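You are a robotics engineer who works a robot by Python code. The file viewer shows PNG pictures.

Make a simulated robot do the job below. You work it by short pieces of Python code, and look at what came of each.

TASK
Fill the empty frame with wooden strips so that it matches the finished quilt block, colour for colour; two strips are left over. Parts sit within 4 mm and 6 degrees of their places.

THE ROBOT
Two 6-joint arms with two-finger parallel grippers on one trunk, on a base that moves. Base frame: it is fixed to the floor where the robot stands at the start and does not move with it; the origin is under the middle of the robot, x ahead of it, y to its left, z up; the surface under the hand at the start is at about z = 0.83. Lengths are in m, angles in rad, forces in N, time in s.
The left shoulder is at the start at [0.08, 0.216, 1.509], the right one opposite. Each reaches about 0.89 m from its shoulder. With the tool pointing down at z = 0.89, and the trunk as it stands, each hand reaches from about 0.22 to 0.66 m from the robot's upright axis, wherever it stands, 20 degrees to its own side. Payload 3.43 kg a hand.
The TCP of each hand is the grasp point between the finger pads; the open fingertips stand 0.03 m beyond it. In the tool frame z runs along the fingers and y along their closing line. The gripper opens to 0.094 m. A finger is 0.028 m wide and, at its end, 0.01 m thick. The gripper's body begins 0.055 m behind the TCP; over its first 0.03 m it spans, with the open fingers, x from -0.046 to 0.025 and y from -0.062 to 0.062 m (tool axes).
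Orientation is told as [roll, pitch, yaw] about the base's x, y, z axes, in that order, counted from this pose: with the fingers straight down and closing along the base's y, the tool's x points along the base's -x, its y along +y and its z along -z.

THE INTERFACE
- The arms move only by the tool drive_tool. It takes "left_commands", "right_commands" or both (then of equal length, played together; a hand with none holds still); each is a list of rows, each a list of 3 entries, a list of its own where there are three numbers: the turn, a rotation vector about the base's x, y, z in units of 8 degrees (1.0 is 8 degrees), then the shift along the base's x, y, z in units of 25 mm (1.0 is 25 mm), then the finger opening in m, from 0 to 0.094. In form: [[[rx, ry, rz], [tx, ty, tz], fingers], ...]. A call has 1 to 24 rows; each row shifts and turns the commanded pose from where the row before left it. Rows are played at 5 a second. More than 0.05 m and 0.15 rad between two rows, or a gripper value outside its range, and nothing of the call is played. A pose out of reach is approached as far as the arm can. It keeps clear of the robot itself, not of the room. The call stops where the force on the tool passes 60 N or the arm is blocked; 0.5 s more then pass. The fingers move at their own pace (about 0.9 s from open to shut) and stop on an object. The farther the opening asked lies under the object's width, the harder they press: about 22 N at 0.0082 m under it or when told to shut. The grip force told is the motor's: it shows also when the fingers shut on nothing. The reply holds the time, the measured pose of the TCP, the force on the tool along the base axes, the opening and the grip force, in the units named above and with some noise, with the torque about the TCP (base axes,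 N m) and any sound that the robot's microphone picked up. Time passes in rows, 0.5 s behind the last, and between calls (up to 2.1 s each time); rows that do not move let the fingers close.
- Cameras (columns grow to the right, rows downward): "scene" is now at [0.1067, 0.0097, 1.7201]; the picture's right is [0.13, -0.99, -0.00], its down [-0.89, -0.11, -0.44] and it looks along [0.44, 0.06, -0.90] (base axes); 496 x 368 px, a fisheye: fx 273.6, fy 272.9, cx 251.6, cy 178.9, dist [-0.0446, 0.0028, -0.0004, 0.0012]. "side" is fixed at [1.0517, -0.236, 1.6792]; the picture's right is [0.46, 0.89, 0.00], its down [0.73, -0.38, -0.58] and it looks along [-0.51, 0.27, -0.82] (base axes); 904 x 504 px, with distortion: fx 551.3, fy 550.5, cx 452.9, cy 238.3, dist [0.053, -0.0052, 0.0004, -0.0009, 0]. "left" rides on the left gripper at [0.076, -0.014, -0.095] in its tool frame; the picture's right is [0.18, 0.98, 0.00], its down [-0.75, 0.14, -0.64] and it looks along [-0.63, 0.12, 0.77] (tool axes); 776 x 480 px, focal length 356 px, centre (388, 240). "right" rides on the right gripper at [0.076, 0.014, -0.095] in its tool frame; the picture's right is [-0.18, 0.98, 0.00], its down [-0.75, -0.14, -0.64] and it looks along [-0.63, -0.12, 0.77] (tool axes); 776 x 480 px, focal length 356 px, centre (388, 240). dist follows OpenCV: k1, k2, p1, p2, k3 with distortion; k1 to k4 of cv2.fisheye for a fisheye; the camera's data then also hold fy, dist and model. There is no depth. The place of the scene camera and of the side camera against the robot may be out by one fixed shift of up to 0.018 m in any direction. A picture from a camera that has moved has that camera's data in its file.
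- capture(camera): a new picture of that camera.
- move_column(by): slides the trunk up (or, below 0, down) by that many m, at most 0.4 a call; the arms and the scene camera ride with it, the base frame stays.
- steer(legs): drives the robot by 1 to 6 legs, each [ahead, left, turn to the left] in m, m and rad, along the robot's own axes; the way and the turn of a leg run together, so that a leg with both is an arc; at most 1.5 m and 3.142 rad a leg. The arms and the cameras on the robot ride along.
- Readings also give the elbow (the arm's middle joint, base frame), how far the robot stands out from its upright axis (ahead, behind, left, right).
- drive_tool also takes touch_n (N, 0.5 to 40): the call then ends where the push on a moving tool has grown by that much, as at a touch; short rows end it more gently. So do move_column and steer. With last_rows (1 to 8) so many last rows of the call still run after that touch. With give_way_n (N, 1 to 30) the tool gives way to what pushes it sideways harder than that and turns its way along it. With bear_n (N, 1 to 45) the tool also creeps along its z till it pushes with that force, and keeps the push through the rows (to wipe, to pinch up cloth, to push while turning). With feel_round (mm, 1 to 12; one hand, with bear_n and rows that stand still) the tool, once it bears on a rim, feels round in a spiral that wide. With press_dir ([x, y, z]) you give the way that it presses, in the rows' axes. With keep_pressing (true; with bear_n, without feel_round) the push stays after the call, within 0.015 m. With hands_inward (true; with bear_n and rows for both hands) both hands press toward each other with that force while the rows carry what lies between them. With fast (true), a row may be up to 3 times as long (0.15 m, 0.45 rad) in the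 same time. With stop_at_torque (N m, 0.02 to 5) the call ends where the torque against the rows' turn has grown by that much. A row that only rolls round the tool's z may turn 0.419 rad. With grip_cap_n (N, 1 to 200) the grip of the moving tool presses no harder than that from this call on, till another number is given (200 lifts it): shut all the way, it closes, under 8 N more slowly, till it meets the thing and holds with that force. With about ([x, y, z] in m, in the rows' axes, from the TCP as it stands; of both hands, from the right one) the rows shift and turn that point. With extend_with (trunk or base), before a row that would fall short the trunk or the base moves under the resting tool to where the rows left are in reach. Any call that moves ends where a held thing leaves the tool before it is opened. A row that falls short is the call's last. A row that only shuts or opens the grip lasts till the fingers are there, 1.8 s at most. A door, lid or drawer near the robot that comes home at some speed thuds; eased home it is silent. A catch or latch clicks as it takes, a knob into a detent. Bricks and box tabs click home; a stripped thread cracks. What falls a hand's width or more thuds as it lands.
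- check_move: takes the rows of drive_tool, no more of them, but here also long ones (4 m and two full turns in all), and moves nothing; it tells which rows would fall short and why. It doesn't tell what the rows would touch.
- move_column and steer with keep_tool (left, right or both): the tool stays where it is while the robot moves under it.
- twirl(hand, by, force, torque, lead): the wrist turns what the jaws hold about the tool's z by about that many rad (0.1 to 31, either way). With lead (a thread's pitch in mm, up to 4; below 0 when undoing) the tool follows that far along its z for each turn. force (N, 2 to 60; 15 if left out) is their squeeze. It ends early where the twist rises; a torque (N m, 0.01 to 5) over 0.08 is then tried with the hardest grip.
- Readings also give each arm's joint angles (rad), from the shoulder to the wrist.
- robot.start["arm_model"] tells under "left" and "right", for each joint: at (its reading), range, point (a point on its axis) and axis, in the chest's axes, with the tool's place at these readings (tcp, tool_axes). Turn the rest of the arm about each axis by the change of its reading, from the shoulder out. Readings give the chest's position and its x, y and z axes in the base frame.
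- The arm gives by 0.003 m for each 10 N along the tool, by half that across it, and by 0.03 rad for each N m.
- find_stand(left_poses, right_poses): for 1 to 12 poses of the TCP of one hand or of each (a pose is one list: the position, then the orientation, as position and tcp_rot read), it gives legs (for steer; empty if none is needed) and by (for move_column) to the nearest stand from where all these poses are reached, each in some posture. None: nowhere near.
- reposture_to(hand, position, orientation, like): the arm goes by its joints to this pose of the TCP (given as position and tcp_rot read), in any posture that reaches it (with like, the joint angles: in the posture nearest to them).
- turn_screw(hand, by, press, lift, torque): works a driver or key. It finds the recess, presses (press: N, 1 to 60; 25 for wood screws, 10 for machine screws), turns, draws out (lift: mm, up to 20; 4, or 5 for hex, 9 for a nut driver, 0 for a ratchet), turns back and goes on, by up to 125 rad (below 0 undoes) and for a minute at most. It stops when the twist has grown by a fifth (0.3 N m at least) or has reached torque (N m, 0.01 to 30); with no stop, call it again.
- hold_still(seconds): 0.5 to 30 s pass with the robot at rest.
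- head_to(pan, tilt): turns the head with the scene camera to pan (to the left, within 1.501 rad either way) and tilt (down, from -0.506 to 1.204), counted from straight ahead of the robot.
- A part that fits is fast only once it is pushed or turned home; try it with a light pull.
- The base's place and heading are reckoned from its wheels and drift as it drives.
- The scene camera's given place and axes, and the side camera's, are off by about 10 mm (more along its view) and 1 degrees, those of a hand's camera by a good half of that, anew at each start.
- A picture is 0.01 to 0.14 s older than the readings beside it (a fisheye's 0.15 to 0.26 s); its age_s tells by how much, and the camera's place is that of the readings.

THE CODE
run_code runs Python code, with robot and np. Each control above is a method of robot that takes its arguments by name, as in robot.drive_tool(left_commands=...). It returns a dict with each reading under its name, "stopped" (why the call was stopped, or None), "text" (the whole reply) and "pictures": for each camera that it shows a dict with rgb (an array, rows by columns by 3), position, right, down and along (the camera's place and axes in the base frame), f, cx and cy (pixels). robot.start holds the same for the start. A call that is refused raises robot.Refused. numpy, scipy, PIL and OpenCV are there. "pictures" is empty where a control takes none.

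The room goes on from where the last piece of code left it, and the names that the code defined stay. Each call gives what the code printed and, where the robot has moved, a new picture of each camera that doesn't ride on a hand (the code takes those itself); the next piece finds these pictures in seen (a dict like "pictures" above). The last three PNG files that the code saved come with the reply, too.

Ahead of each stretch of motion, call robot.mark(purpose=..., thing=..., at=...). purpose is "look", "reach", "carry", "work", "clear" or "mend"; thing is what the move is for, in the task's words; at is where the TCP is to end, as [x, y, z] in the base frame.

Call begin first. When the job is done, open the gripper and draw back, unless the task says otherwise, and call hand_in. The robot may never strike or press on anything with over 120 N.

Request:
begin()

```text
The code runs in /workdir/runs/start0.
clock: 0.0
left_position: [0.616, 0.1642, 1.1122]
left_tcp_rot: [0.0, 0.0, 0.001]
left_contact_force: [-0.4, -0.2, 0.3]
left_ft_torque: [0.01, -0.01, -0.01]
left_grip_width: 0.094
left_grasp_force: 0.1
left_joint angles: [-0.094, 0.588, 0.0, 1.384, 0.0, -1.972, 0.094]
left_elbow: [0.3119, 0.1933, 1.2291]
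right_position: [0.5081, -0.293, 1.0599]
right_tcp_rot: [0.0, 0.0, 0.001]
right_contact_force: [0.0, 0.8, -1.5]
right_ft_torque: [0.02, 0.0, 0.01]
right_grip_width: 0.094
right_grasp_force: 0.1
right_joint angles: [0.18, 0.264, 0.0, 1.73, 0.0, -1.993, -0.18]
right_elbow: [0.2056, -0.2401, 1.168]
trunk travel left (down, up): [-0.84, 0.0]
robot x, y, heading: [0.0007, 0.0031, -0.003]
stands out: [0.663, 0.332, 0.304, 0.355]
chest position: [0.0008, 0.0005, 1.5082]
chest axes: [[1.0, 0.0, -0.0003], [0.0, 1.0, 0.0], [0.0003, 0.0, 1.0]]
head pan, tilt: [0.127, 1.114]
at 0 s; pictures: scene, side
```

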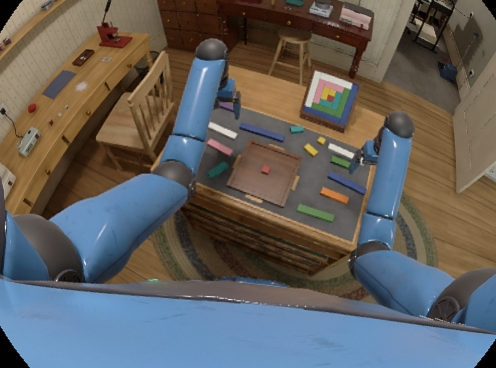

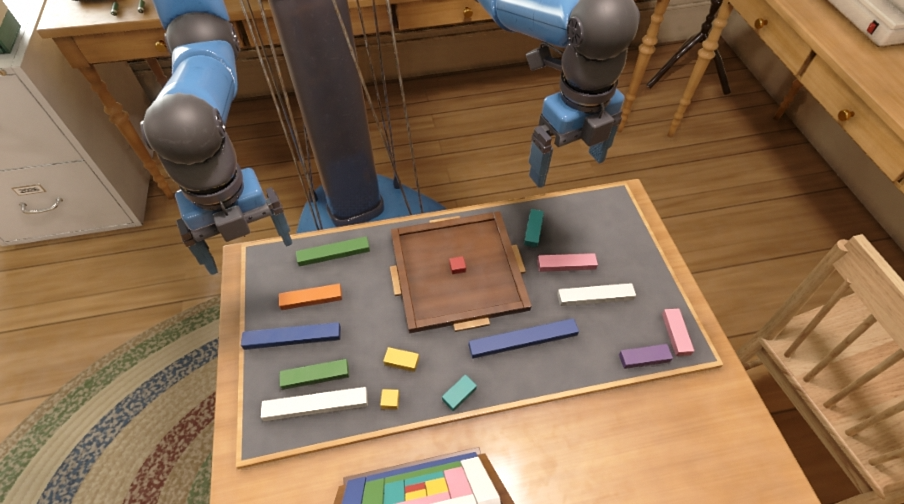

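```python
import cv2, os
from PIL import Image
print(robot.start.keys())
P={}
for c in ['scene','side','left','right']:
    r=robot.capture(camera=c)
    P[c]=r['pictures'][c]
    print(c,{k:v for k,v in P[c].items() if k!='rgb'})
def save(n,a,s=1):
    im=Image.fromarray(np.ascontiguousarray(a).astype(np.uint8))
    if s!=1: im=im.resize((int(im.width*s),int(im.height*s)),Image.BICUBIC)
    im.save(n)
save('l.png',P['left']['rgb'],1.5);save('r.png',P['right']['rgb'],1.5);save('s.png',P['scene']['rgb'][50:250,180:400],5)
print(r['text'])
```

```text
dict_keys(['stopped', 'text', 'clock', 'left_position', 'left_tcp_rot', 'left_contact_force', 'left_ft_torque', 'left_grip_width', 'left_grasp_force', 'left_joint angles', 'left_elbow', 'right_position', 'right_tcp_rot', 'right_contact_force', 'right_ft_torque', 'right_grip_width', 'right_grasp_force', 'right_joint angles', 'right_elbow', 'trunk travel left (down, up)', 'robot x, y, heading', 'stands out', 'chest position', 'chest axes', 'head pan, tilt', 'pictures', 'arm_model'])
scene {'position': array([0.1067, 0.0097, 1.7201]), 'right': array([ 1.271e-01, -9.919e-01, -1.000e-04]), 'down': array([-0.8901, -0.114 , -0.4412]), 'along': array([ 0.4376,  0.0561, -0.8974]), 'f': 273.6, 'cx': 251.6, 'cy': 178.9, 'fy': 272.9, 'dist': array([-0.0446,  0.0028, -0.0004,  0.0012]), 'model': 'fisheye', 'age_s': 0.176}
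side {'position': array([ 1.0517, -0.236 ,  1.6792]), 'right': array([0.4602, 0.8878, 0.    ]), 'down': array([ 0.7252, -0.3759, -0.5769]), 'along': array([-0.5122,  0.2655, -0.8168]), 'f': 551.3, 'cx': 452.9, 'cy': 238.3, 'fy': 550.5, 'dist': array([ 0.053 , -0.0052,  0.0004, -0.0009,  0.    ]), 'model': 'radial', 'age_s': 0.097}
left {'position': array([0.5383, 0.1509, 1.2066]), 'right': array([-1.854e-01,  9.827e-01,  6.000e-04]), 'down': array([0.754 , 0.1418, 0.6414]), 'along': array([ 0.6302,  0.1194, -0.7672]), 'f': 355.8, 'cx': 388.0, 'cy': 240.0, 'age_s': 0.096}
right {'position': array([ 0.4314, -0.2791,  1.1544]), 'right': array([ 1.842e-01,  9.829e-01, -1.000e-04]), 'down': array([ 0.7542, -0.1413,  0.6413]), 'along': array([ 0.6303, -0.1183, -0.7673]), 'f': 355.8, 'cx': 388.0, 'cy': 240.0, 'age_s': 0.094}
taken
at 0 s; pictures: l.png, r.png, s.png
```

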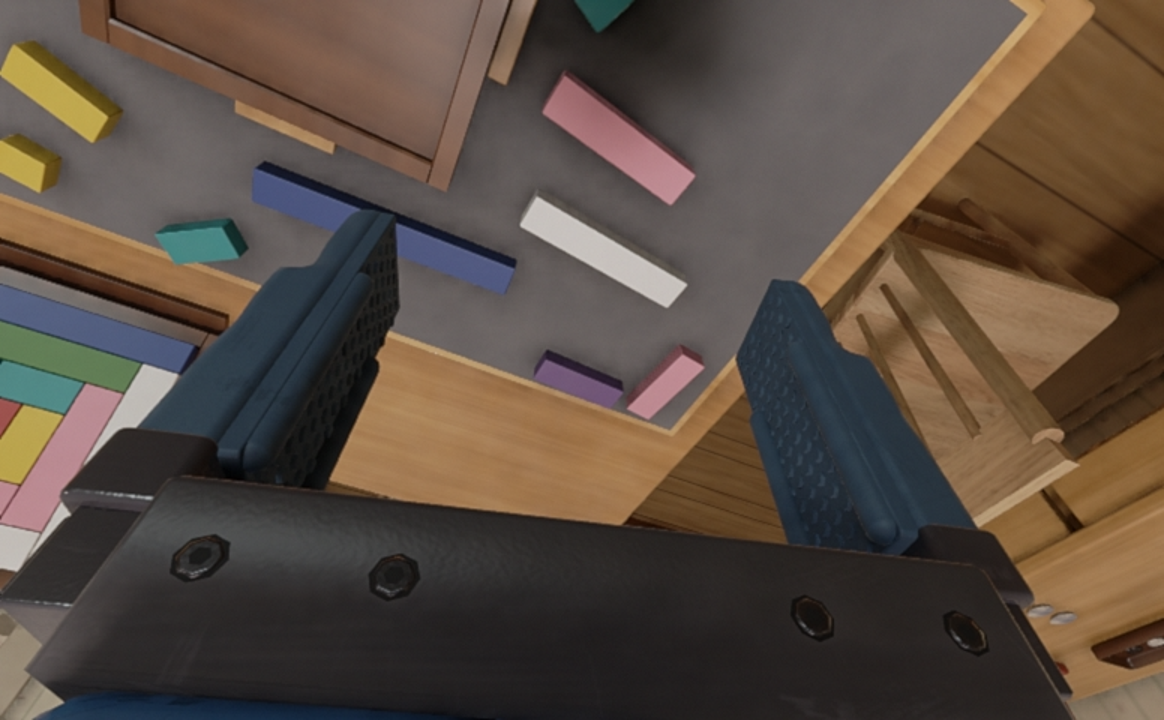

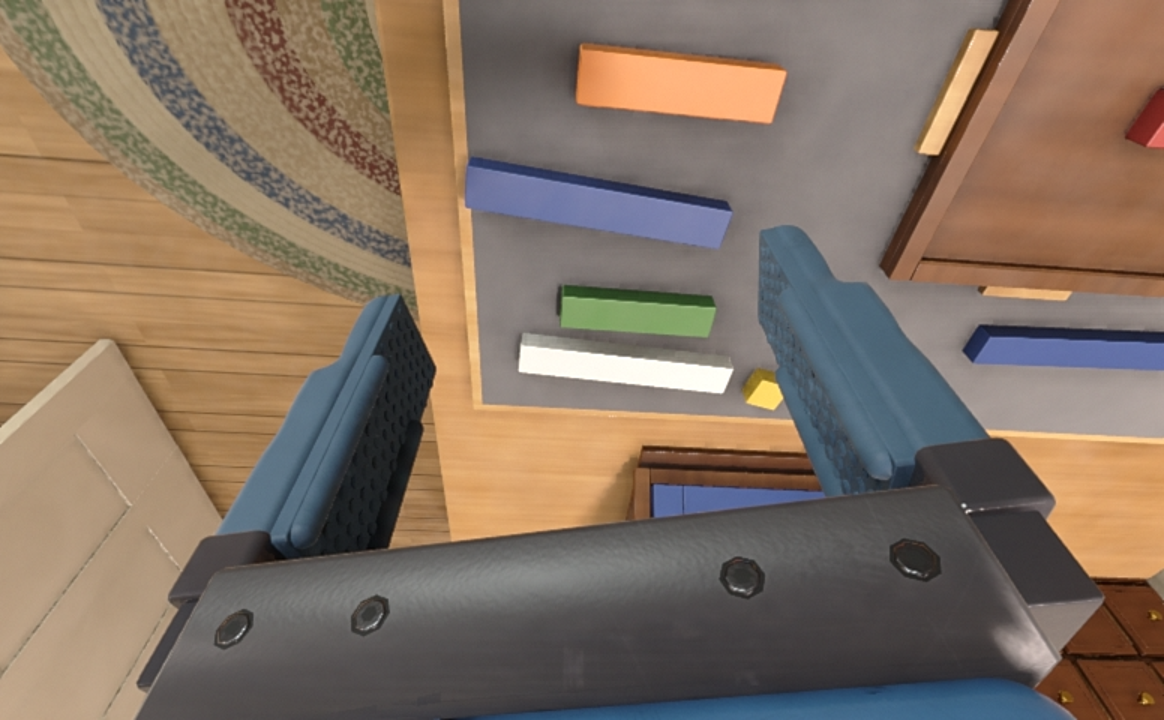

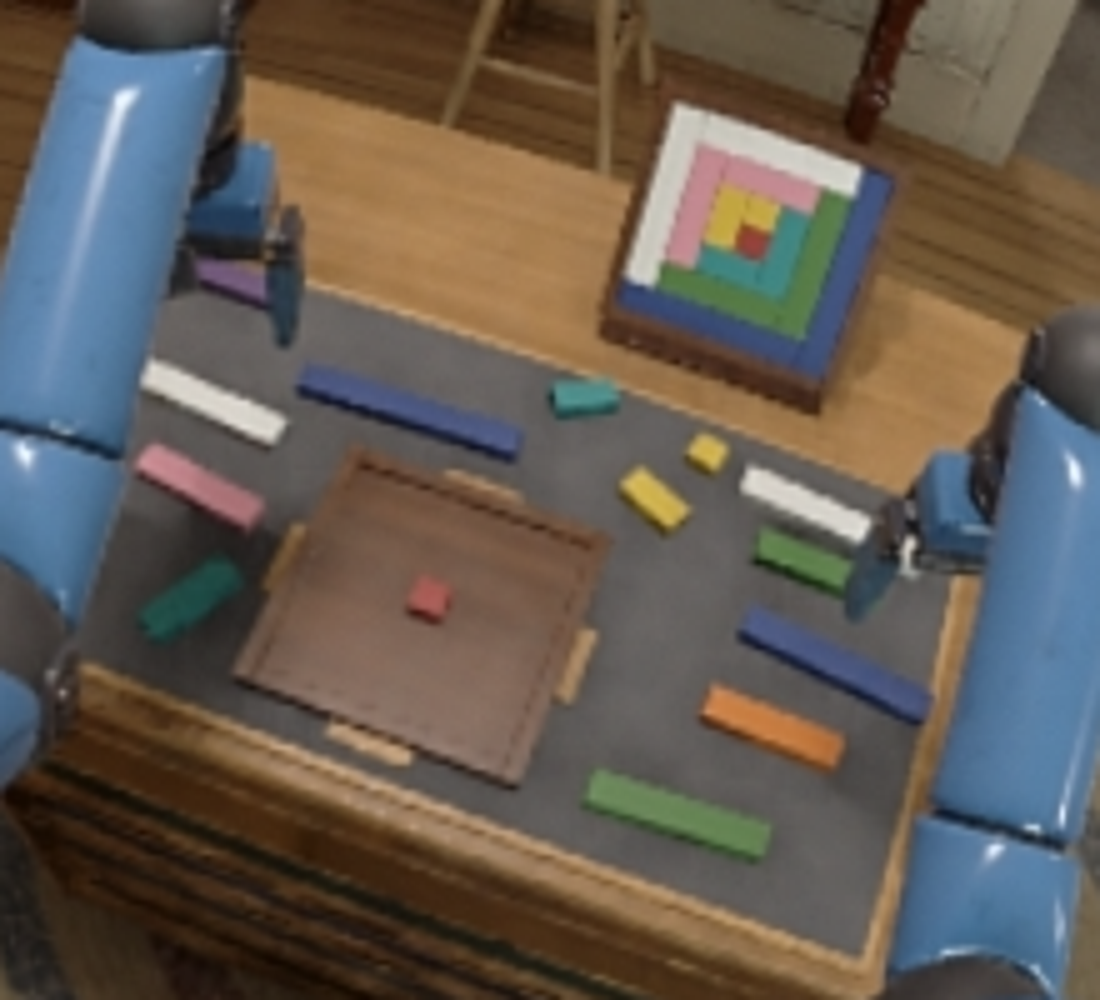

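```python
from scipy.spatial.transform import Rotation as Rot
def camR(c): return np.array([c['right'],c['down'],c['along']],float)
def proj(c,X):
    X=np.asarray(X,float); q=(X-c['position'])@camR(c).T
    x=q[...,0]/q[...,2]; y=q[...,1]/q[...,2]
    m=c.get('model')
    if m=='fisheye':
        r=np.hypot(x,y)+1e-12; th=np.arctan(r); k=c['dist']
        td=th*(1+k[0]*th**2+k[1]*th**4+k[2]*th**6+k[3]*th**8); x=x*td/r;y=y*td/r
    elif m=='radial':
        k1,k2,p1,p2,k3=c['dist']; r2=x*x+y*y; g=1+k1*r2+k2*r2**2+k3*r2**3
        x,y=x*g+2*p1*x*y+p2*(r2+2*x*x), y*g+p1*(r2+2*y*y)+2*p2*x*y
    return np.stack([c['f']*x+c['cx'],c.get('fy',c['f'])*y+c['cy']],-1)
def ray(c,uv):
    uv=np.asarray(uv,float).reshape(-1,1,2)
    K=np.array([[c['f'],0,c['cx']],[0,c.get('fy',c['f']),c['cy']],[0,0,1]])
    m=c.get('model')
    if m=='fisheye': n=cv2.fisheye.undistortPoints(uv,K,np.array(c['dist'],float))
    elif m=='radial': n=cv2.undistortPoints(uv,K,np.array(c['dist'],float))
    else: n=cv2.undistortPoints(uv,K,None)
    n=n.reshape(-1,2); d=np.c_[n,np.ones(len(n))]@camR(c)
    return d/np.linalg.norm(d,axis=1,keepdims=True)
def hit(c,uv,z):
    d=ray(c,uv); t=(z-c['position'][2])/d[:,2]
    return c['position']+d*t[:,None]
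def ortho(c,z,x0=0.25,x1=0.85,y0=-0.45,y1=0.45,res=0.0006):
    xs=np.arange(x1,x0,-res); ys=np.arange(y1,y0,-res)
    X,Y=np.meshgrid(xs,ys,indexing='ij')
    uv=proj(c,np.stack([X,Y,np.full_like(X,z)],-1)).astype(np.float32)
    return cv2.remap(np.ascontiguousarray(c['rgb']),uv[...,0],uv[...,1],cv2.INTER_CUBIC)
# average several pictures to cut the grain
def avgcap(cam,n=6):
    ps=[robot.capture(camera=cam)['pictures'][cam] for i in range(n)]
    c=dict(ps[-1]); c['rgb']=np.mean([p['rgb'].astype(np.float32) for p in ps],0).round().astype(np.uint8)
    for k in ['position','right','down','along']: c[k]=np.mean([p[k] for p in ps],0)
    return c
P0={c:avgcap(c,8) for c in ['scene','side','left','right']}
save('a.png',ortho(P0['side'],0.845)); save('b.png',P0['side']['rgb'][170:504,220:740],3); save('c.png',P0['scene']['rgb'][60:140,290:370],12)
```

```text
at 0 s; pictures: a.png, b.png, c.png
```

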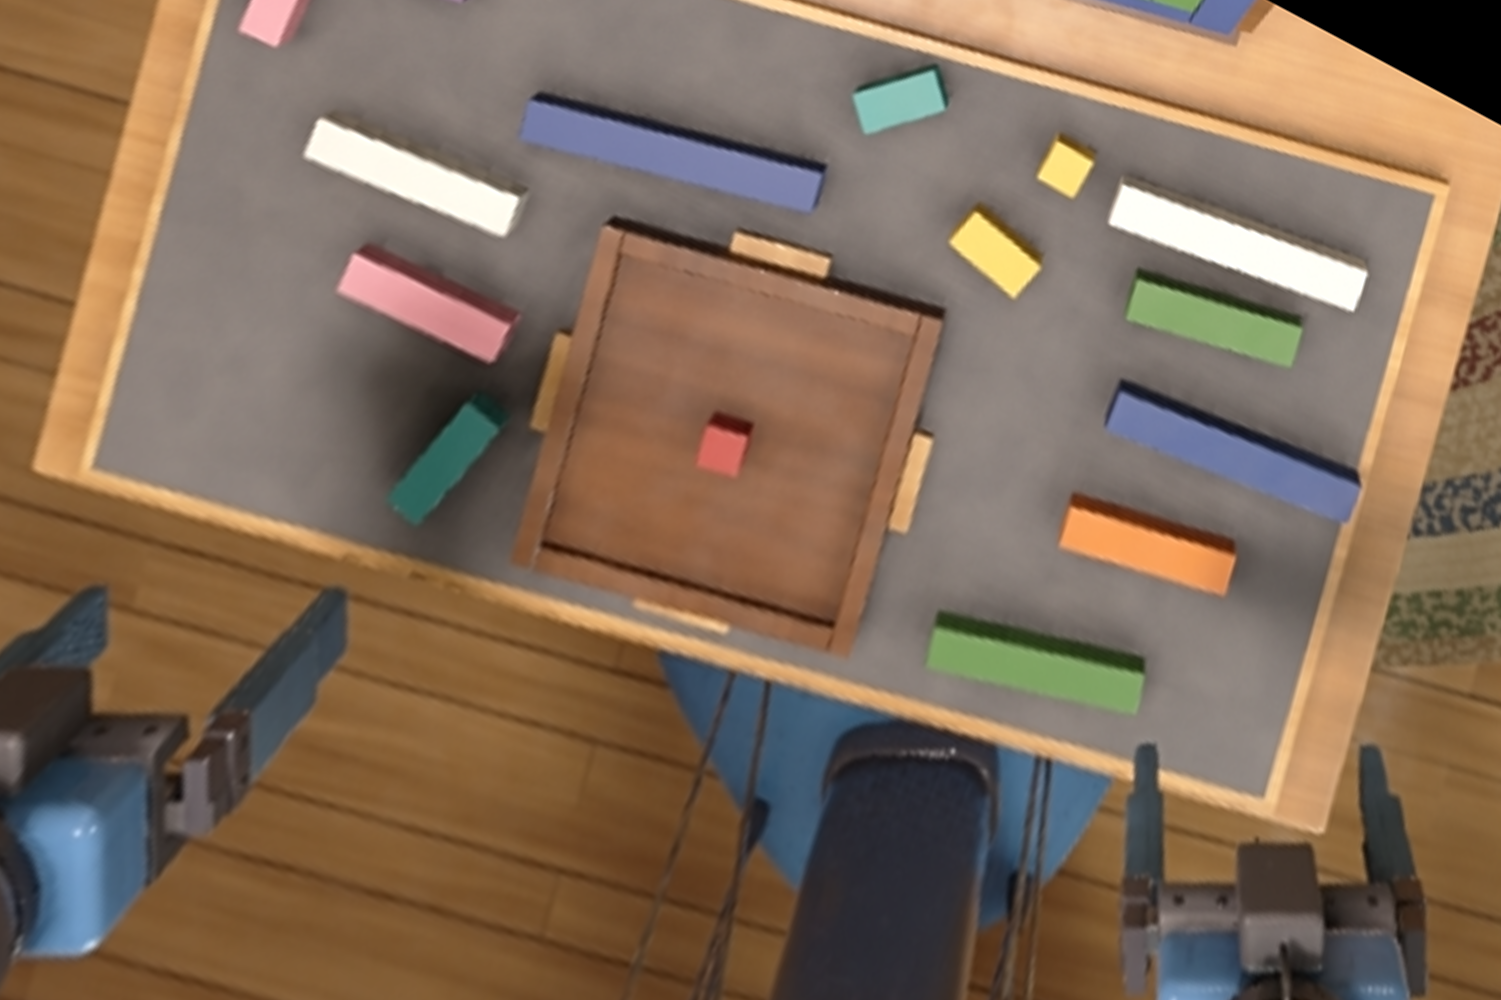

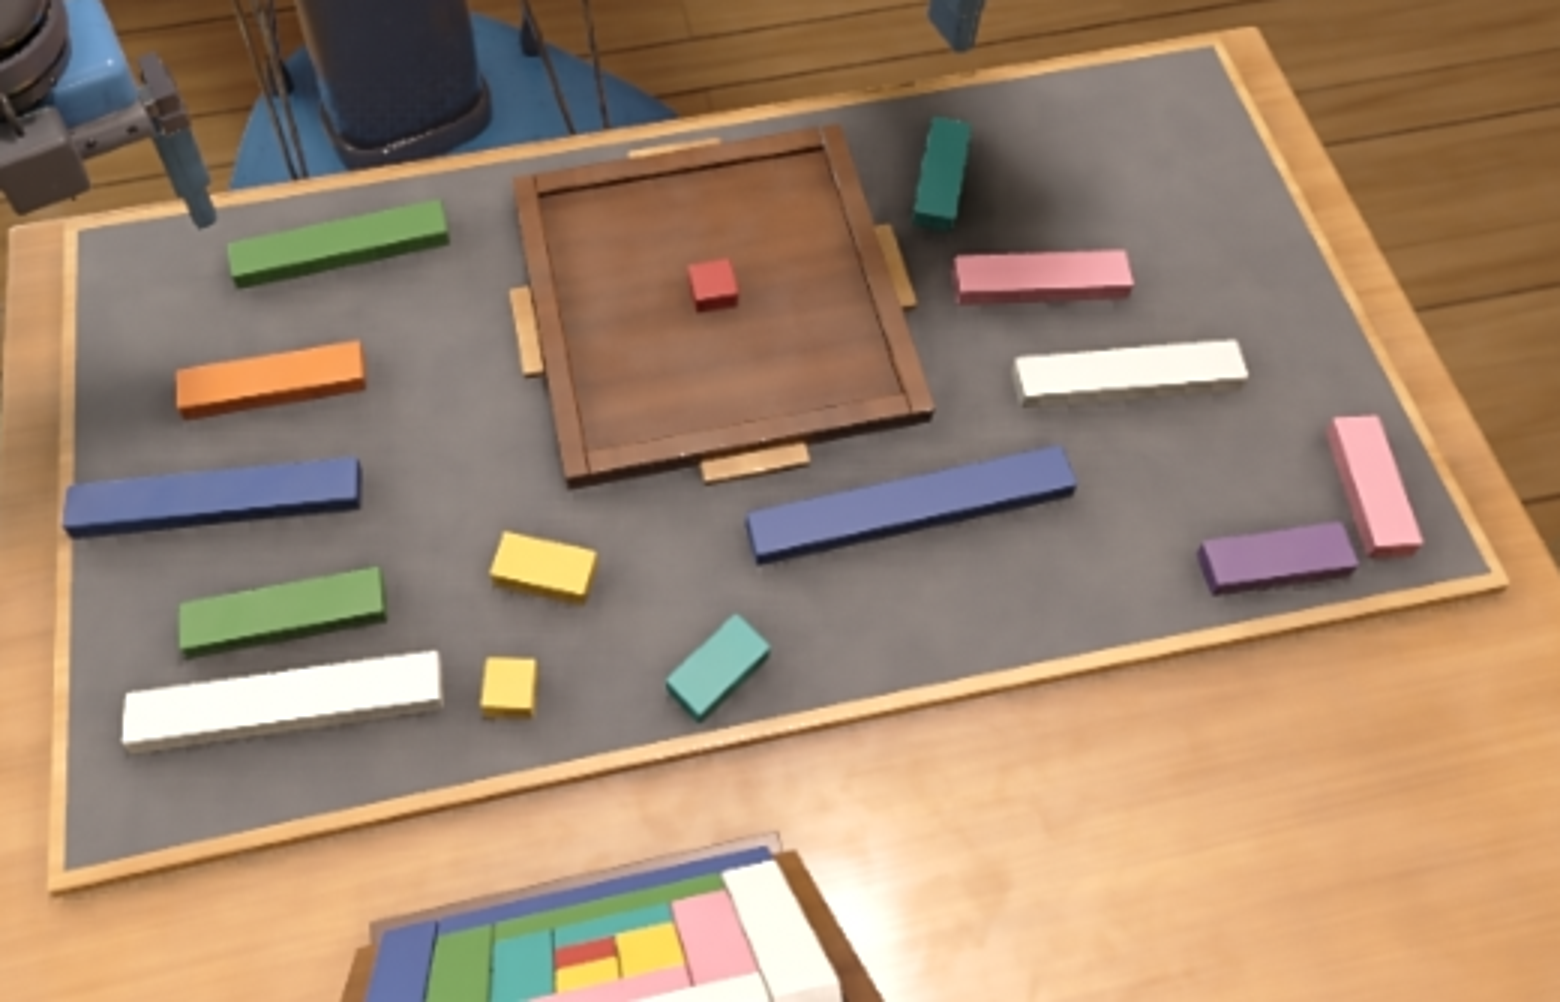

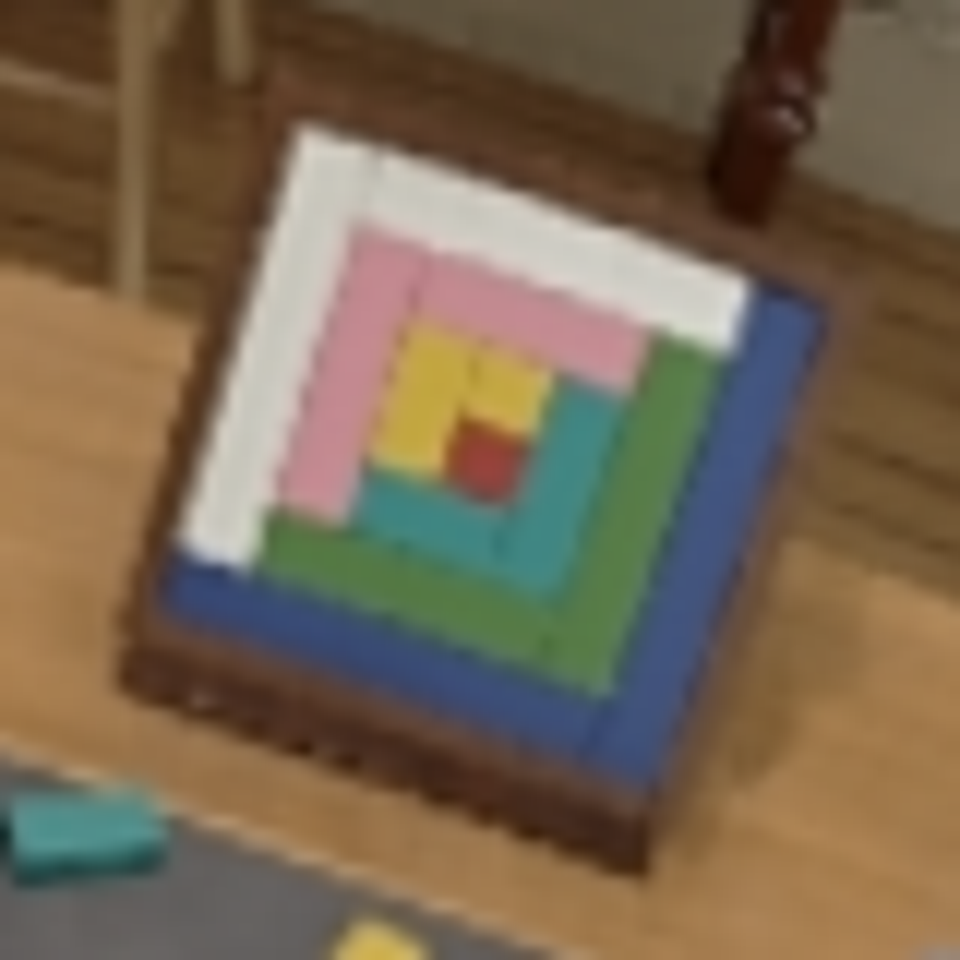

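```python
import json
for h in ['left','right']:
    print(h, robot.start['arm_model'][h])
kw=dict(x0=0.35,x1=0.95,y0=-0.45,y1=0.45)
save('a.png',ortho(P0['left'],0.845,**kw)); save('b.png',ortho(P0['right'],0.845,**kw)); save('c.png',ortho(P0['scene'],0.845,**kw))
```

```text
left {'at': [-0.09477, 0.58818, 0.0, 1.38352, 0.0, -1.97187, 0.09477], 'range': [[-1.8675, 1.8675], [-1.15192, 2.16421], [0.0, 0.0], [0.03491, 2.56563], [-2.86234, 2.86234], [-2.00713, 2.00713], [-3.00197, 3.00197]], 'point': [[0.0796, 0.2157, 0.1021], [0.0796, 0.2157, 0.0002], [0.1397, 0.21, -0.0902], [0.3105, 0.1937, -0.2807], [0.4181, 0.1835, -0.2751], [0.6159, 0.1647, -0.1907], [0.616, 0.1647, -0.2607]], 'axis': [[-0.0003, 0.0, 1.0], [-0.0946, -0.9955, 0.0], [0.0, 0.0, 0.0], [-0.0946, -0.9955, 0.0], [-0.9164, 0.0871, -0.3906], [-0.0946, -0.9955, 0.0], [-0.0003, 0.0, 1.0]], 'slides': [False, False, False, False, False, False, False], 'tcp': [0.616, 0.1647, -0.3957], 'tool_axes': [[-1.0, 0.0, -0.0003], [0.0, 1.0, 0.0], [0.0003, 0.0, -1.0]]}
right {'at': [0.17977, 0.26302, 0.0, 1.72945, 0.0, -1.99247, -0.17977], 'range': [[-1.8675, 1.8675], [-1.15192, 2.16421], [0.0, 0.0], [0.03491, 2.56563], [-2.86234, 2.86234], [-2.00713, 2.00713], [-3.00197, 3.00197]], 'point': [[0.0796, -0.2156, 0.1021], [0.0796, -0.2156, 0.0002], [0.1074, -0.2206, -0.1047], [0.2076, -0.2388, -0.3401], [0.3137, -0.2581, -0.3322], [0.5075, -0.2934, -0.2438], [0.5075, -0.2934, -0.3138]], 'axis': [[0.0003, 0.0, -1.0], [-0.1789, -0.9839, 0.0], [0.0, 0.0, 0.0], [-0.1789, -0.9839, 0.0], [0.8976, -0.1632, 0.4095], [-0.1789, -0.9839, 0.0001], [0.0002, -0.0001, -1.0]], 'slides': [False, False, False, False, False, False, False], 'tcp': [0.5076, -0.2934, -0.4488], 'tool_axes': [[-1.0, 0.0001, -0.0002], [0.0001, 1.0, -0.0001], [0.0002,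 -0.0001, -1.0]]}
at 0 s; pictures: a.png, b.png, c.png
```

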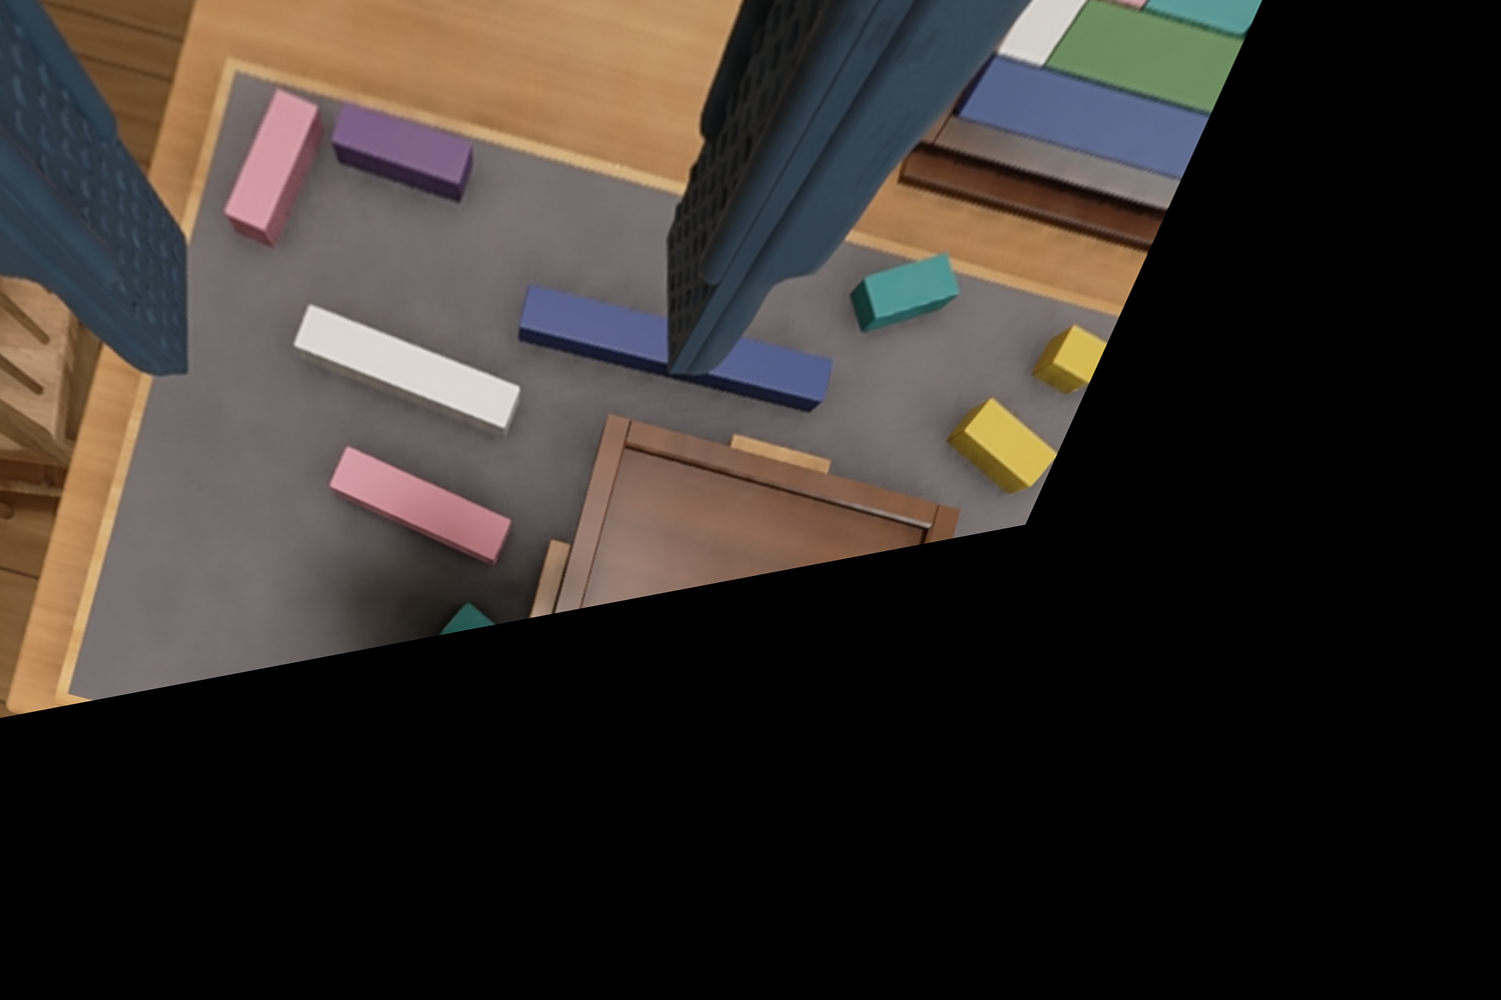

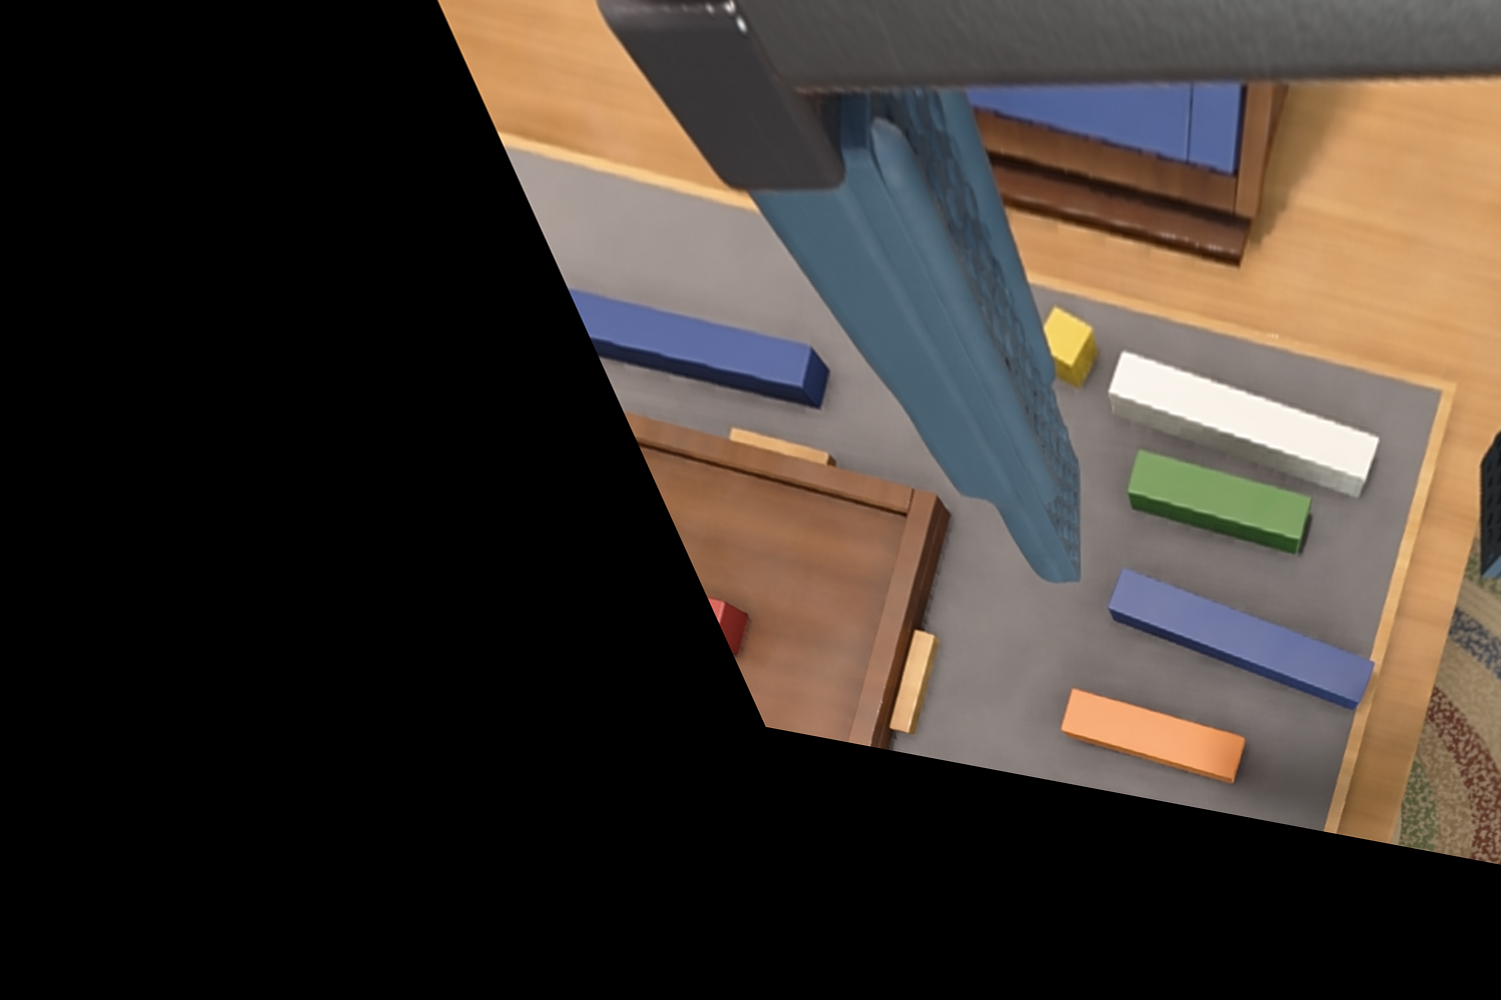

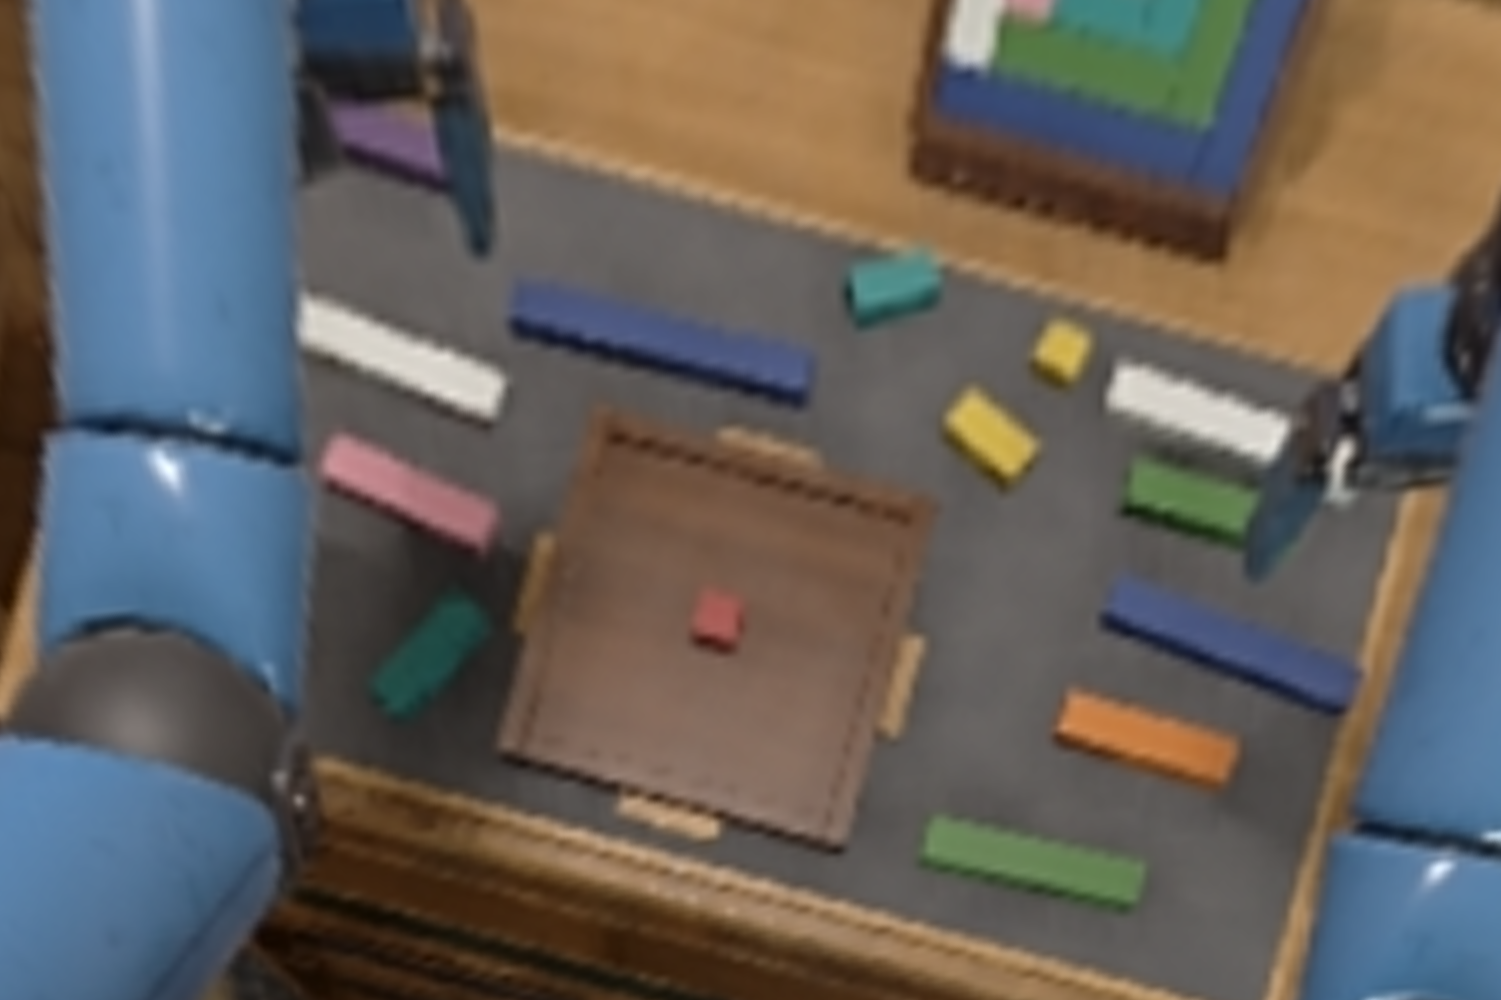

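```python
from scipy.optimize import least_squares
from scipy.ndimage import map_coordinates
def o2w(c,r,x1=0.85): return np.array([x1-r*0.0006,0.45-c*0.0006])
cor={'white5':[(320,118),(523,195),(505,236),(304,155)],'pink4':[(355,253),(512,325),(493,363),(337,290)],
'teal3':[(388,497),(470,405),(502,433),(417,524)],'blue7':[(530,99),(821,172),(811,212),(520,138)],
'teal2':[(852,98),(931,70),(945,108),(866,135)],'yellow1':[(1057,141),(1092,163),(1072,198),(1037,177)],
'yellow2':[(976,211),(1041,265),(1015,297),(949,242)],'white6':[(1122,184),(1366,273),(1353,311),(1109,222)],
'green4':[(1136,279),(1301,326),(1290,366),(1126,318)],'blue6':[(1119,390),(1360,483),(1346,522),(1105,428)],
'orange4':[(1070,506),(1236,553),(1225,593),(1060,546)],'green5':[(935,626),(1144,671),(1135,712),(926,666)],
'red1':[(706,428),(746,437),(736,476),(697,466)],'frame':[(604,226),(940,320),(846,656),(511,561)]}
V={}
for k,cs in cor.items():
    w=np.array([o2w(*p) for p in cs]); d=(w[0]+w[3]-w[1]-w[2])
    V[k]=np.r_[w.mean(0),np.arctan2(d[1],d[0])]
for k,cs in {'pink3':[(1330,418),(1372,550),(1420,546),(1378,416)],'purple3':[(1200,541),(1342,523),(1357,563),(1215,583)]}.items():
    w=hit(P0['side'],np.array(cs)/3+[220-.33,170-.33],0.845)[:,:2]; d=(w[0]+w[3]-w[1]-w[2]); V[k]=np.r_[w.mean(0),np.arctan2(-d[1],-d[0])]
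V['zm']=np.array([0.83]); V['H']=np.array([0.016]); V['u']=np.array([0.026,0.002]); V['fr']=np.array([0.092,0.104,0.005,0.015])
for c in ['scene','side','left','right']: V['cam_'+c]=np.zeros(6)
def fixcam(c,name,V):
    d=V['cam_'+name]; R=camR(c); R2=Rot.from_rotvec(d[3:]).as_matrix()@R
    o=dict(c); o['position']=c['position']+d[:3]@R; o['right'],o['down'],o['along']=R2; return o
def nlen(k): return int(k.split('_')[0][-1])
def boxof(k,V):
    # centre xy, yaw, half length, half width, z0, z1
    u,g=V['u']; z0=V['zm'][0]+(V['fr'][2] if (k.startswith('red') or '_' in k) else 0)
    return (V[k][0],V[k][1],V[k][2],(nlen(k)*u-g)/2,(u-g)/2,z0,z0+V['H'][0])
SG=np.array([[1,1],[-1,1],[-1,-1],[1,-1]])
def rect(x,y,a,hl,hw,z):
    c,s=np.cos(a),np.sin(a); p=SG*[hl,hw]
    return np.c_[x+c*p[:,0]-s*p[:,1],y+s*p[:,0]+c*p[:,1],np.full(4,z)]
def verts(k,V):
    if k.startswith('frame'):
        x,y,a=V[k]; ai,ao,zf,zt=V['fr']; zm=V['zm'][0]
        return np.vstack([rect(x,y,a,ao,ao,zm+zt),rect(x,y,a,ao,ao,zm),rect(x,y,a,ai,ai,zm+zt),rect(x,y,a,ai,ai,zm+zf)])
    x,y,a,hl,hw,z0,z1=boxof(k,V); return np.vstack([rect(x,y,a,hl,hw,z1),rect(x,y,a,hl,hw,z0)])
def visedges(k,V,c,minpx=3.0):
    v=verts(k,V); E=[]; cp=c['position']; uv=proj(c,v)
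    for off,sg in ([(0,1),(8,-1)] if k.startswith('frame') else [(0,1)]):
        ctr=v[off:off+4].mean(0); fv=[]
        for i in range(4):
            a,b=off+i,off+(i+1)%4; m=(v[a]+v[b])/2; n=sg*(m-ctr)
            vis=n@(cp-m)>0; t=uv[b]-uv[a]; t/=np.linalg.norm(t); dd=(uv[a+4]+uv[b+4]-uv[a]-uv[b])/2; wpx=abs(t[0]*dd[1]-t[1]*dd[0])
            fv.append((vis,wpx))
            if not vis: E.append((a,b,99))
            elif wpx>minpx: E+= [(a,b,wpx),(a+4,b+4,wpx)]
    return E
def rayboxhit(cp,X,B):
    x,y,a,hl,hw,z0,z1=B; c,s=np.cos(a),np.sin(a); R=np.array([[c,s,0],[-s,c,0],[0,0,1]]); ctr=np.array([x,y,(z0+z1)/2]); h=np.array([hl,hw,(z1-z0)/2])
    return slab(R@(cp-ctr),(X-ctr)@R.T,-h,h)
def slab(o,X,lo,hi):
    d=X-o+1e-12; t1=(lo-o)/d; t2=(hi-o)/d
    tn=np.minimum(t1,t2).max(1); tf=np.maximum(t1,t2).min(1); return (tn<tf)&(tn<0.9999)&(tf>0)
R0=np.diag([-1.,1,-1])
def toolR(rpy): return Rot.from_euler('xyz',rpy).as_matrix()@R0
def handocc(ob,cp,X):
    m=np.zeros(len(X),bool)
    for h in ['left','right']:
        p,rp,w=ob['hands'][h]; R=toolR(rp); o=R.T@(cp-p); Xt=(X-p)@R
        bs=[([-.018,w/2-.004,-.06],[.018,w/2+.02,.034]),([-.018,-w/2-.02,-.06],[.018,-w/2+.004,.034]),([-.05,-.068,-.2],[.028,.068,-.052])]
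        if ob['cam']!=h: bs.append(([-.06,-.06,-.3],[.1,.06,-.07]))
        if ob.get('held',{}).get(h) is not None: bs.append(ob['held'][h])
        for lo,hi in bs: m|=slab(o,Xt,np.array(lo),np.array(hi))
    return m
def measure(ob,V,rng=3.0,step=4,thr=6):
    c=fixcam(ob['pic'],ob['cam'],V); im=ob.setdefault('im',cv2.GaussianBlur(ob['pic']['rgb'].astype(np.float32),(0,0),0.6)); Hh,Ww=im.shape[:2]; M=[]
    for k in ob['objs']:
        if k in ob.get('skip',[]): continue
        v=verts(k,V)
        if ((v-c['position'])@c['along']).min()<0.01: continue
        for a,b,wpx in visedges(k,V,c):
            if k.startswith('frame') and (a//4) in ob.get('fskip',[]): continue
            L=np.linalg.norm(np.diff(proj(c,v[[a,b]]),axis=0)); n=int(min(max(L/step,2),24)); e=min(max(3.0/L,0.05),0.35)
            t=np.linspace(e,1-e,n); X=v[a]+t[:,None]*(v[b]-v[a]); uv=proj(c,X); tg=proj(c,X+1e-3*(v[b]-v[a]))-uv; tg/=np.linalg.norm(tg,axis=1,keepdims=True); nr=tg[:,::-1]*[1,-1]
            ok=(uv[:,0]>6)&(uv[:,0]<Ww-7)&(uv[:,1]>6)&(uv[:,1]<Hh-7)&~handocc(ob,c['position'],X)
            if k.startswith('frame') and 4<=a<8: ok&=(abs(t-.5)>0.18)
            for k2 in ob['objs']:
                if k2!=k and not k2.startswith('frame'): ok&=~rayboxhit(c['position'],X,boxof(k2,V))
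            if not ok.any(): continue
            t,uv,nr,tg=t[ok],uv[ok],nr[ok],tg[ok]
            r=min(rng,max(wpx*0.45,1.2)) if rng<4 else rng
            s=np.arange(-r-.5,r+.51,0.25); pr=0
            for q in (-1,0,1):
                pts=uv[:,None]+s[None,:,None]*nr[:,None]+q*tg[:,None]
                pr=pr+np.stack([map_coordinates(im[...,ch],[pts[...,1],pts[...,0]],order=1,mode='nearest') for ch in range(3)],-1)/3
            g=np.linalg.norm(pr[:,4:]-pr[:,:-4],axis=-1); ss=s[2:-2]; j=g.argmax(1); gm=g.max(1)
            good=(gm>thr)&(j>0)&(j<len(ss)-1)
            w=np.clip(g-0.7*gm[:,None],0,None)*(abs(ss[None]-ss[j][:,None])<1.3); d=(w*ss).sum(1)/(w.sum(1)+1e-9)
            if good.any(): M.append((k,a,b,t[good],(uv+d[:,None]*nr)[good],nr[good]))
    ob['M']=M; return M
def resid(ob,V,vc):
    if not ob['M']: return np.zeros(0)
    c=fixcam(ob['pic'],ob['cam'],V); X=[]
    for k,a,b,t,uv,nr in ob['M']:
        if k not in vc: vc[k]=verts(k,V)
        v=vc[k]; X.append(v[a]+t[:,None]*(v[b]-v[a]))
    uv=np.vstack([m[4] for m in ob['M']]); nr=np.vstack([m[5] for m in ob['M']])
    return ((proj(c,np.vstack(X))-uv)*nr).sum(1)
def draw(ob,V,s=2,crop=None):
    c=fixcam(ob['pic'],ob['cam'],V); im=cv2.resize(ob['pic']['rgb'],None,fx=s,fy=s,interpolation=cv2.INTER_CUBIC)
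    for k in ob['objs']:
        v=verts(k,V)
        if ((v-c['position'])@c['along']).min()<0.01: continue
        for a,b,_ in visedges(k,V,c,0):
            p=(proj(c,np.linspace(v[a],v[b],6))+.5)*s-.5
            cv2.polylines(im,[(p*16).round().astype(np.int32)],False,(0,255,255),1,cv2.LINE_AA,4)
    if crop: im=im[int(crop[1]*s):int(crop[3]*s),int(crop[0]*s):int(crop[2]*s)]
    return im
st=robot.start
def hands(r): return {h:(np.array(r[h+'_position']),np.array(r[h+'_tcp_rot']),r[h+'_grip_width']) for h in ['left','right']}
names=list(cor)+['pink3','purple3']
OB=[dict(cam=c,pic=P0[c],objs=list(names),hands=hands(st)) for c in ['side','left','right','scene']]
# coarse start from hand-picked top corners
pk={'left':{'white5':[(536,194),(686,286),(667,306),(521,225)],'pink4':[(564,74),(695,177),(672,204),(543,112)],'pink3':[(680,353),(704,368),(649,419),(627,407)],'teal2':[(156,236),(222,232),(240,258),(176,264)],'yellow2':[(13,48),(108,116),(93,142),(0,76)]},
'right':{'orange4':[(581,47),(786,68),(772,122),(577,104)],'blue6':[(469,165),(730,211),(719,248),(465,206)],'green4':[(562,295),(715,308),(708,336),(560,326)],'white6':[(520,345),(732,369),(723,393),(518,372)]}}
def solve(keys,fun,V,loss='soft_l1',fs=0.5,nfev=30):
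    sz=[len(V[k]) for k in keys]; ix=np.r_[0,np.cumsum(sz)]
    def un(x):
        W=dict(V)
        for i,k in enumerate(keys): W[k]=x[ix[i]:ix[i+1]]
        return W
    r=least_squares(lambda x:fun(un(x)),np.concatenate([V[k] for k in keys]),loss=loss,f_scale=fs,x_scale=0.001,max_nfev=nfev)
    return un(r.x),r
sidepts={k:proj(P0['side'],np.array([np.r_[o2w(*p),0.845] for p in cs])) for k,cs in cor.items()}
for k,cs in {'pink3':[(1330,418),(1372,550),(1420,546),(1378,416)],'purple3':[(1200,541),(1342,523),(1357,563),(1215,583)]}.items(): sidepts[k]=np.array(cs)/3+[219.67,169.67]
pts={'side':sidepts,**{c:{k:(np.array(v)+.5)/1.5-.5 for k,v in d.items()} for c,d in pk.items()}}
pts['scene']={k:proj(P0['scene'],np.array([np.r_[o2w(*p,0.95),0.845] for p in cs])) for k,cs in {'green5':[(930,815),(1147,860),(1140,897),(922,853)],'blue7':[(520,280),(815,355),(806,390),(511,315)],'orange4':[(1068,688),(1240,738),(1229,775),(1057,726)],'yellow2':[(970,388),(1040,442),(1012,474),(945,420)],'pink4':[(337,432),(500,508),(483,545),(320,470)]}.items()}
def camprior(W):
    return np.concatenate([W['cam_'+c]/np.array([s]*3+[a]*3) for c,s,a in [('side',.012,.012),('scene',.012,.012),('left',.004,.007),('right',.004,.007)]])
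def f0(W):
    r=[]
    for c,d in pts.items():
        cc=fixcam(P0[c],c,W)
        for k,p in d.items():
            q=proj(cc,verts(k,W)[:4]); qq=q-q.mean(0)+p.mean(0); j=np.linalg.norm(p[:,None]-qq[None],axis=2).argmin(1); r.append((q[j]-p).ravel())
    return np.concatenate(r+[camprior(W)*.7])
cams=['cam_'+c for c in ['scene','side','left','right']]
V,r=solve(names+cams+['zm','u'],f0,V,fs=1)
np.set_printoptions(precision=4,suppress=True,linewidth=150)
print(np.std(r.fun),{k:V[k] for k in cams+['zm','u']})
def f1(W,obs=OB):
    vc={}; return np.concatenate([resid(o,W,vc)*o.get('w',1) for o in obs]+[camprior(W)*1.0])
for it in range(4):
    for o in OB: measure(o,V,rng=3)
    V,r=solve(names+cams+['zm','u','H','fr'],f1,V,nfev=8)
    print(len(r.fun),np.median(abs(r.fun)),V['zm'],V['H'],V['u'],V['fr'])
for k in V: print(k,V[k])
save('a.png',draw(OB[0],V,3,(220,170,740,470)));save('b.png',draw(OB[1],V,2));save('c.png',draw(OB[2],V,2))
```

```text
0.48442874979460565 {'cam_scene': array([ 0.0059,  0.0028,  0.0059, -0.0013, -0.0016,  0.0036]), 'cam_side': array([-0.0058, -0.013 ,  0.0025, -0.009 ,  0.0064,  0.0061]), 'cam_left': array([-0.0009,  0.0002,  0.0019, -0.0028,  0.01  ,  0.0024]), 'cam_right': array([ 0.0012,  0.0006, -0.0015, -0.0068, -0.003 , -0.0016]), 'zm': array([0.8451]), 'u': array([0.0259, 0.0017])}
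1901 0.16868452950483168 [0.8466] [0.0143] [0.0259 0.0008] [0.0916 0.1053 0.0063 0.0142]
1922 0.13371541525051792 [0.8456] [0.0144] [0.0259 0.0007] [0.0924 0.1063 0.0088 0.0148]
1849 0.11547519729995835 [0.8455] [0.0144] [0.0259 0.0008] [0.093  0.1056 0.0096 0.0156]
1841 0.11402040462434757 [0.8451] [0.0144] [0.0259 0.0008] [0.0931 0.1056 0.0096 0.0156]
white5 [0.7243 0.2004 1.1989]
pink4 [0.6458 0.1929 1.1456]
teal3 [0.5518 0.1809 2.4512]
blue7 [0.7381 0.0447 1.3327]
teal2 [ 0.7721 -0.0915  1.8681]
yellow1 [ 0.7329 -0.1911  1.0593]
yellow2 [ 0.6815 -0.1494  0.8733]
white6 [ 0.6869 -0.2947  1.2372]
green4 [ 0.6416 -0.2804  1.2926]
blue6 [ 0.5608 -0.2931  1.2063]
orange4 [ 0.5046 -0.242   1.2891]
green5 [ 0.4315 -0.1755  1.3603]
red1 [0.5672 0.0102 1.3209]
frame [0.5674 0.0105 1.3068]
pink3 [ 0.8418  0.2774 -0.4078]
purple3 [0.8529 0.2029 1.2584]
zm [0.8451]
H [0.0144]
u [0.0259 0.0008]
fr [0.0931 0.1056 0.0096 0.0156]
cam_scene [ 0.0104 -0.0014  0.0077  0.0017  0.0007  0.0054]
cam_side [-0.0076 -0.0081 -0.0012 -0.0119  0.0043  0.0072]
cam_left [ 0.0008  0.0016  0.0026 -0.0035  0.0105  0.0055]
cam_right [-0.0006 -0.0011 -0.0018 -0.0008 -0.0021 -0.0051]
at 0 s; pictures: a.png, b.png, c.png
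```

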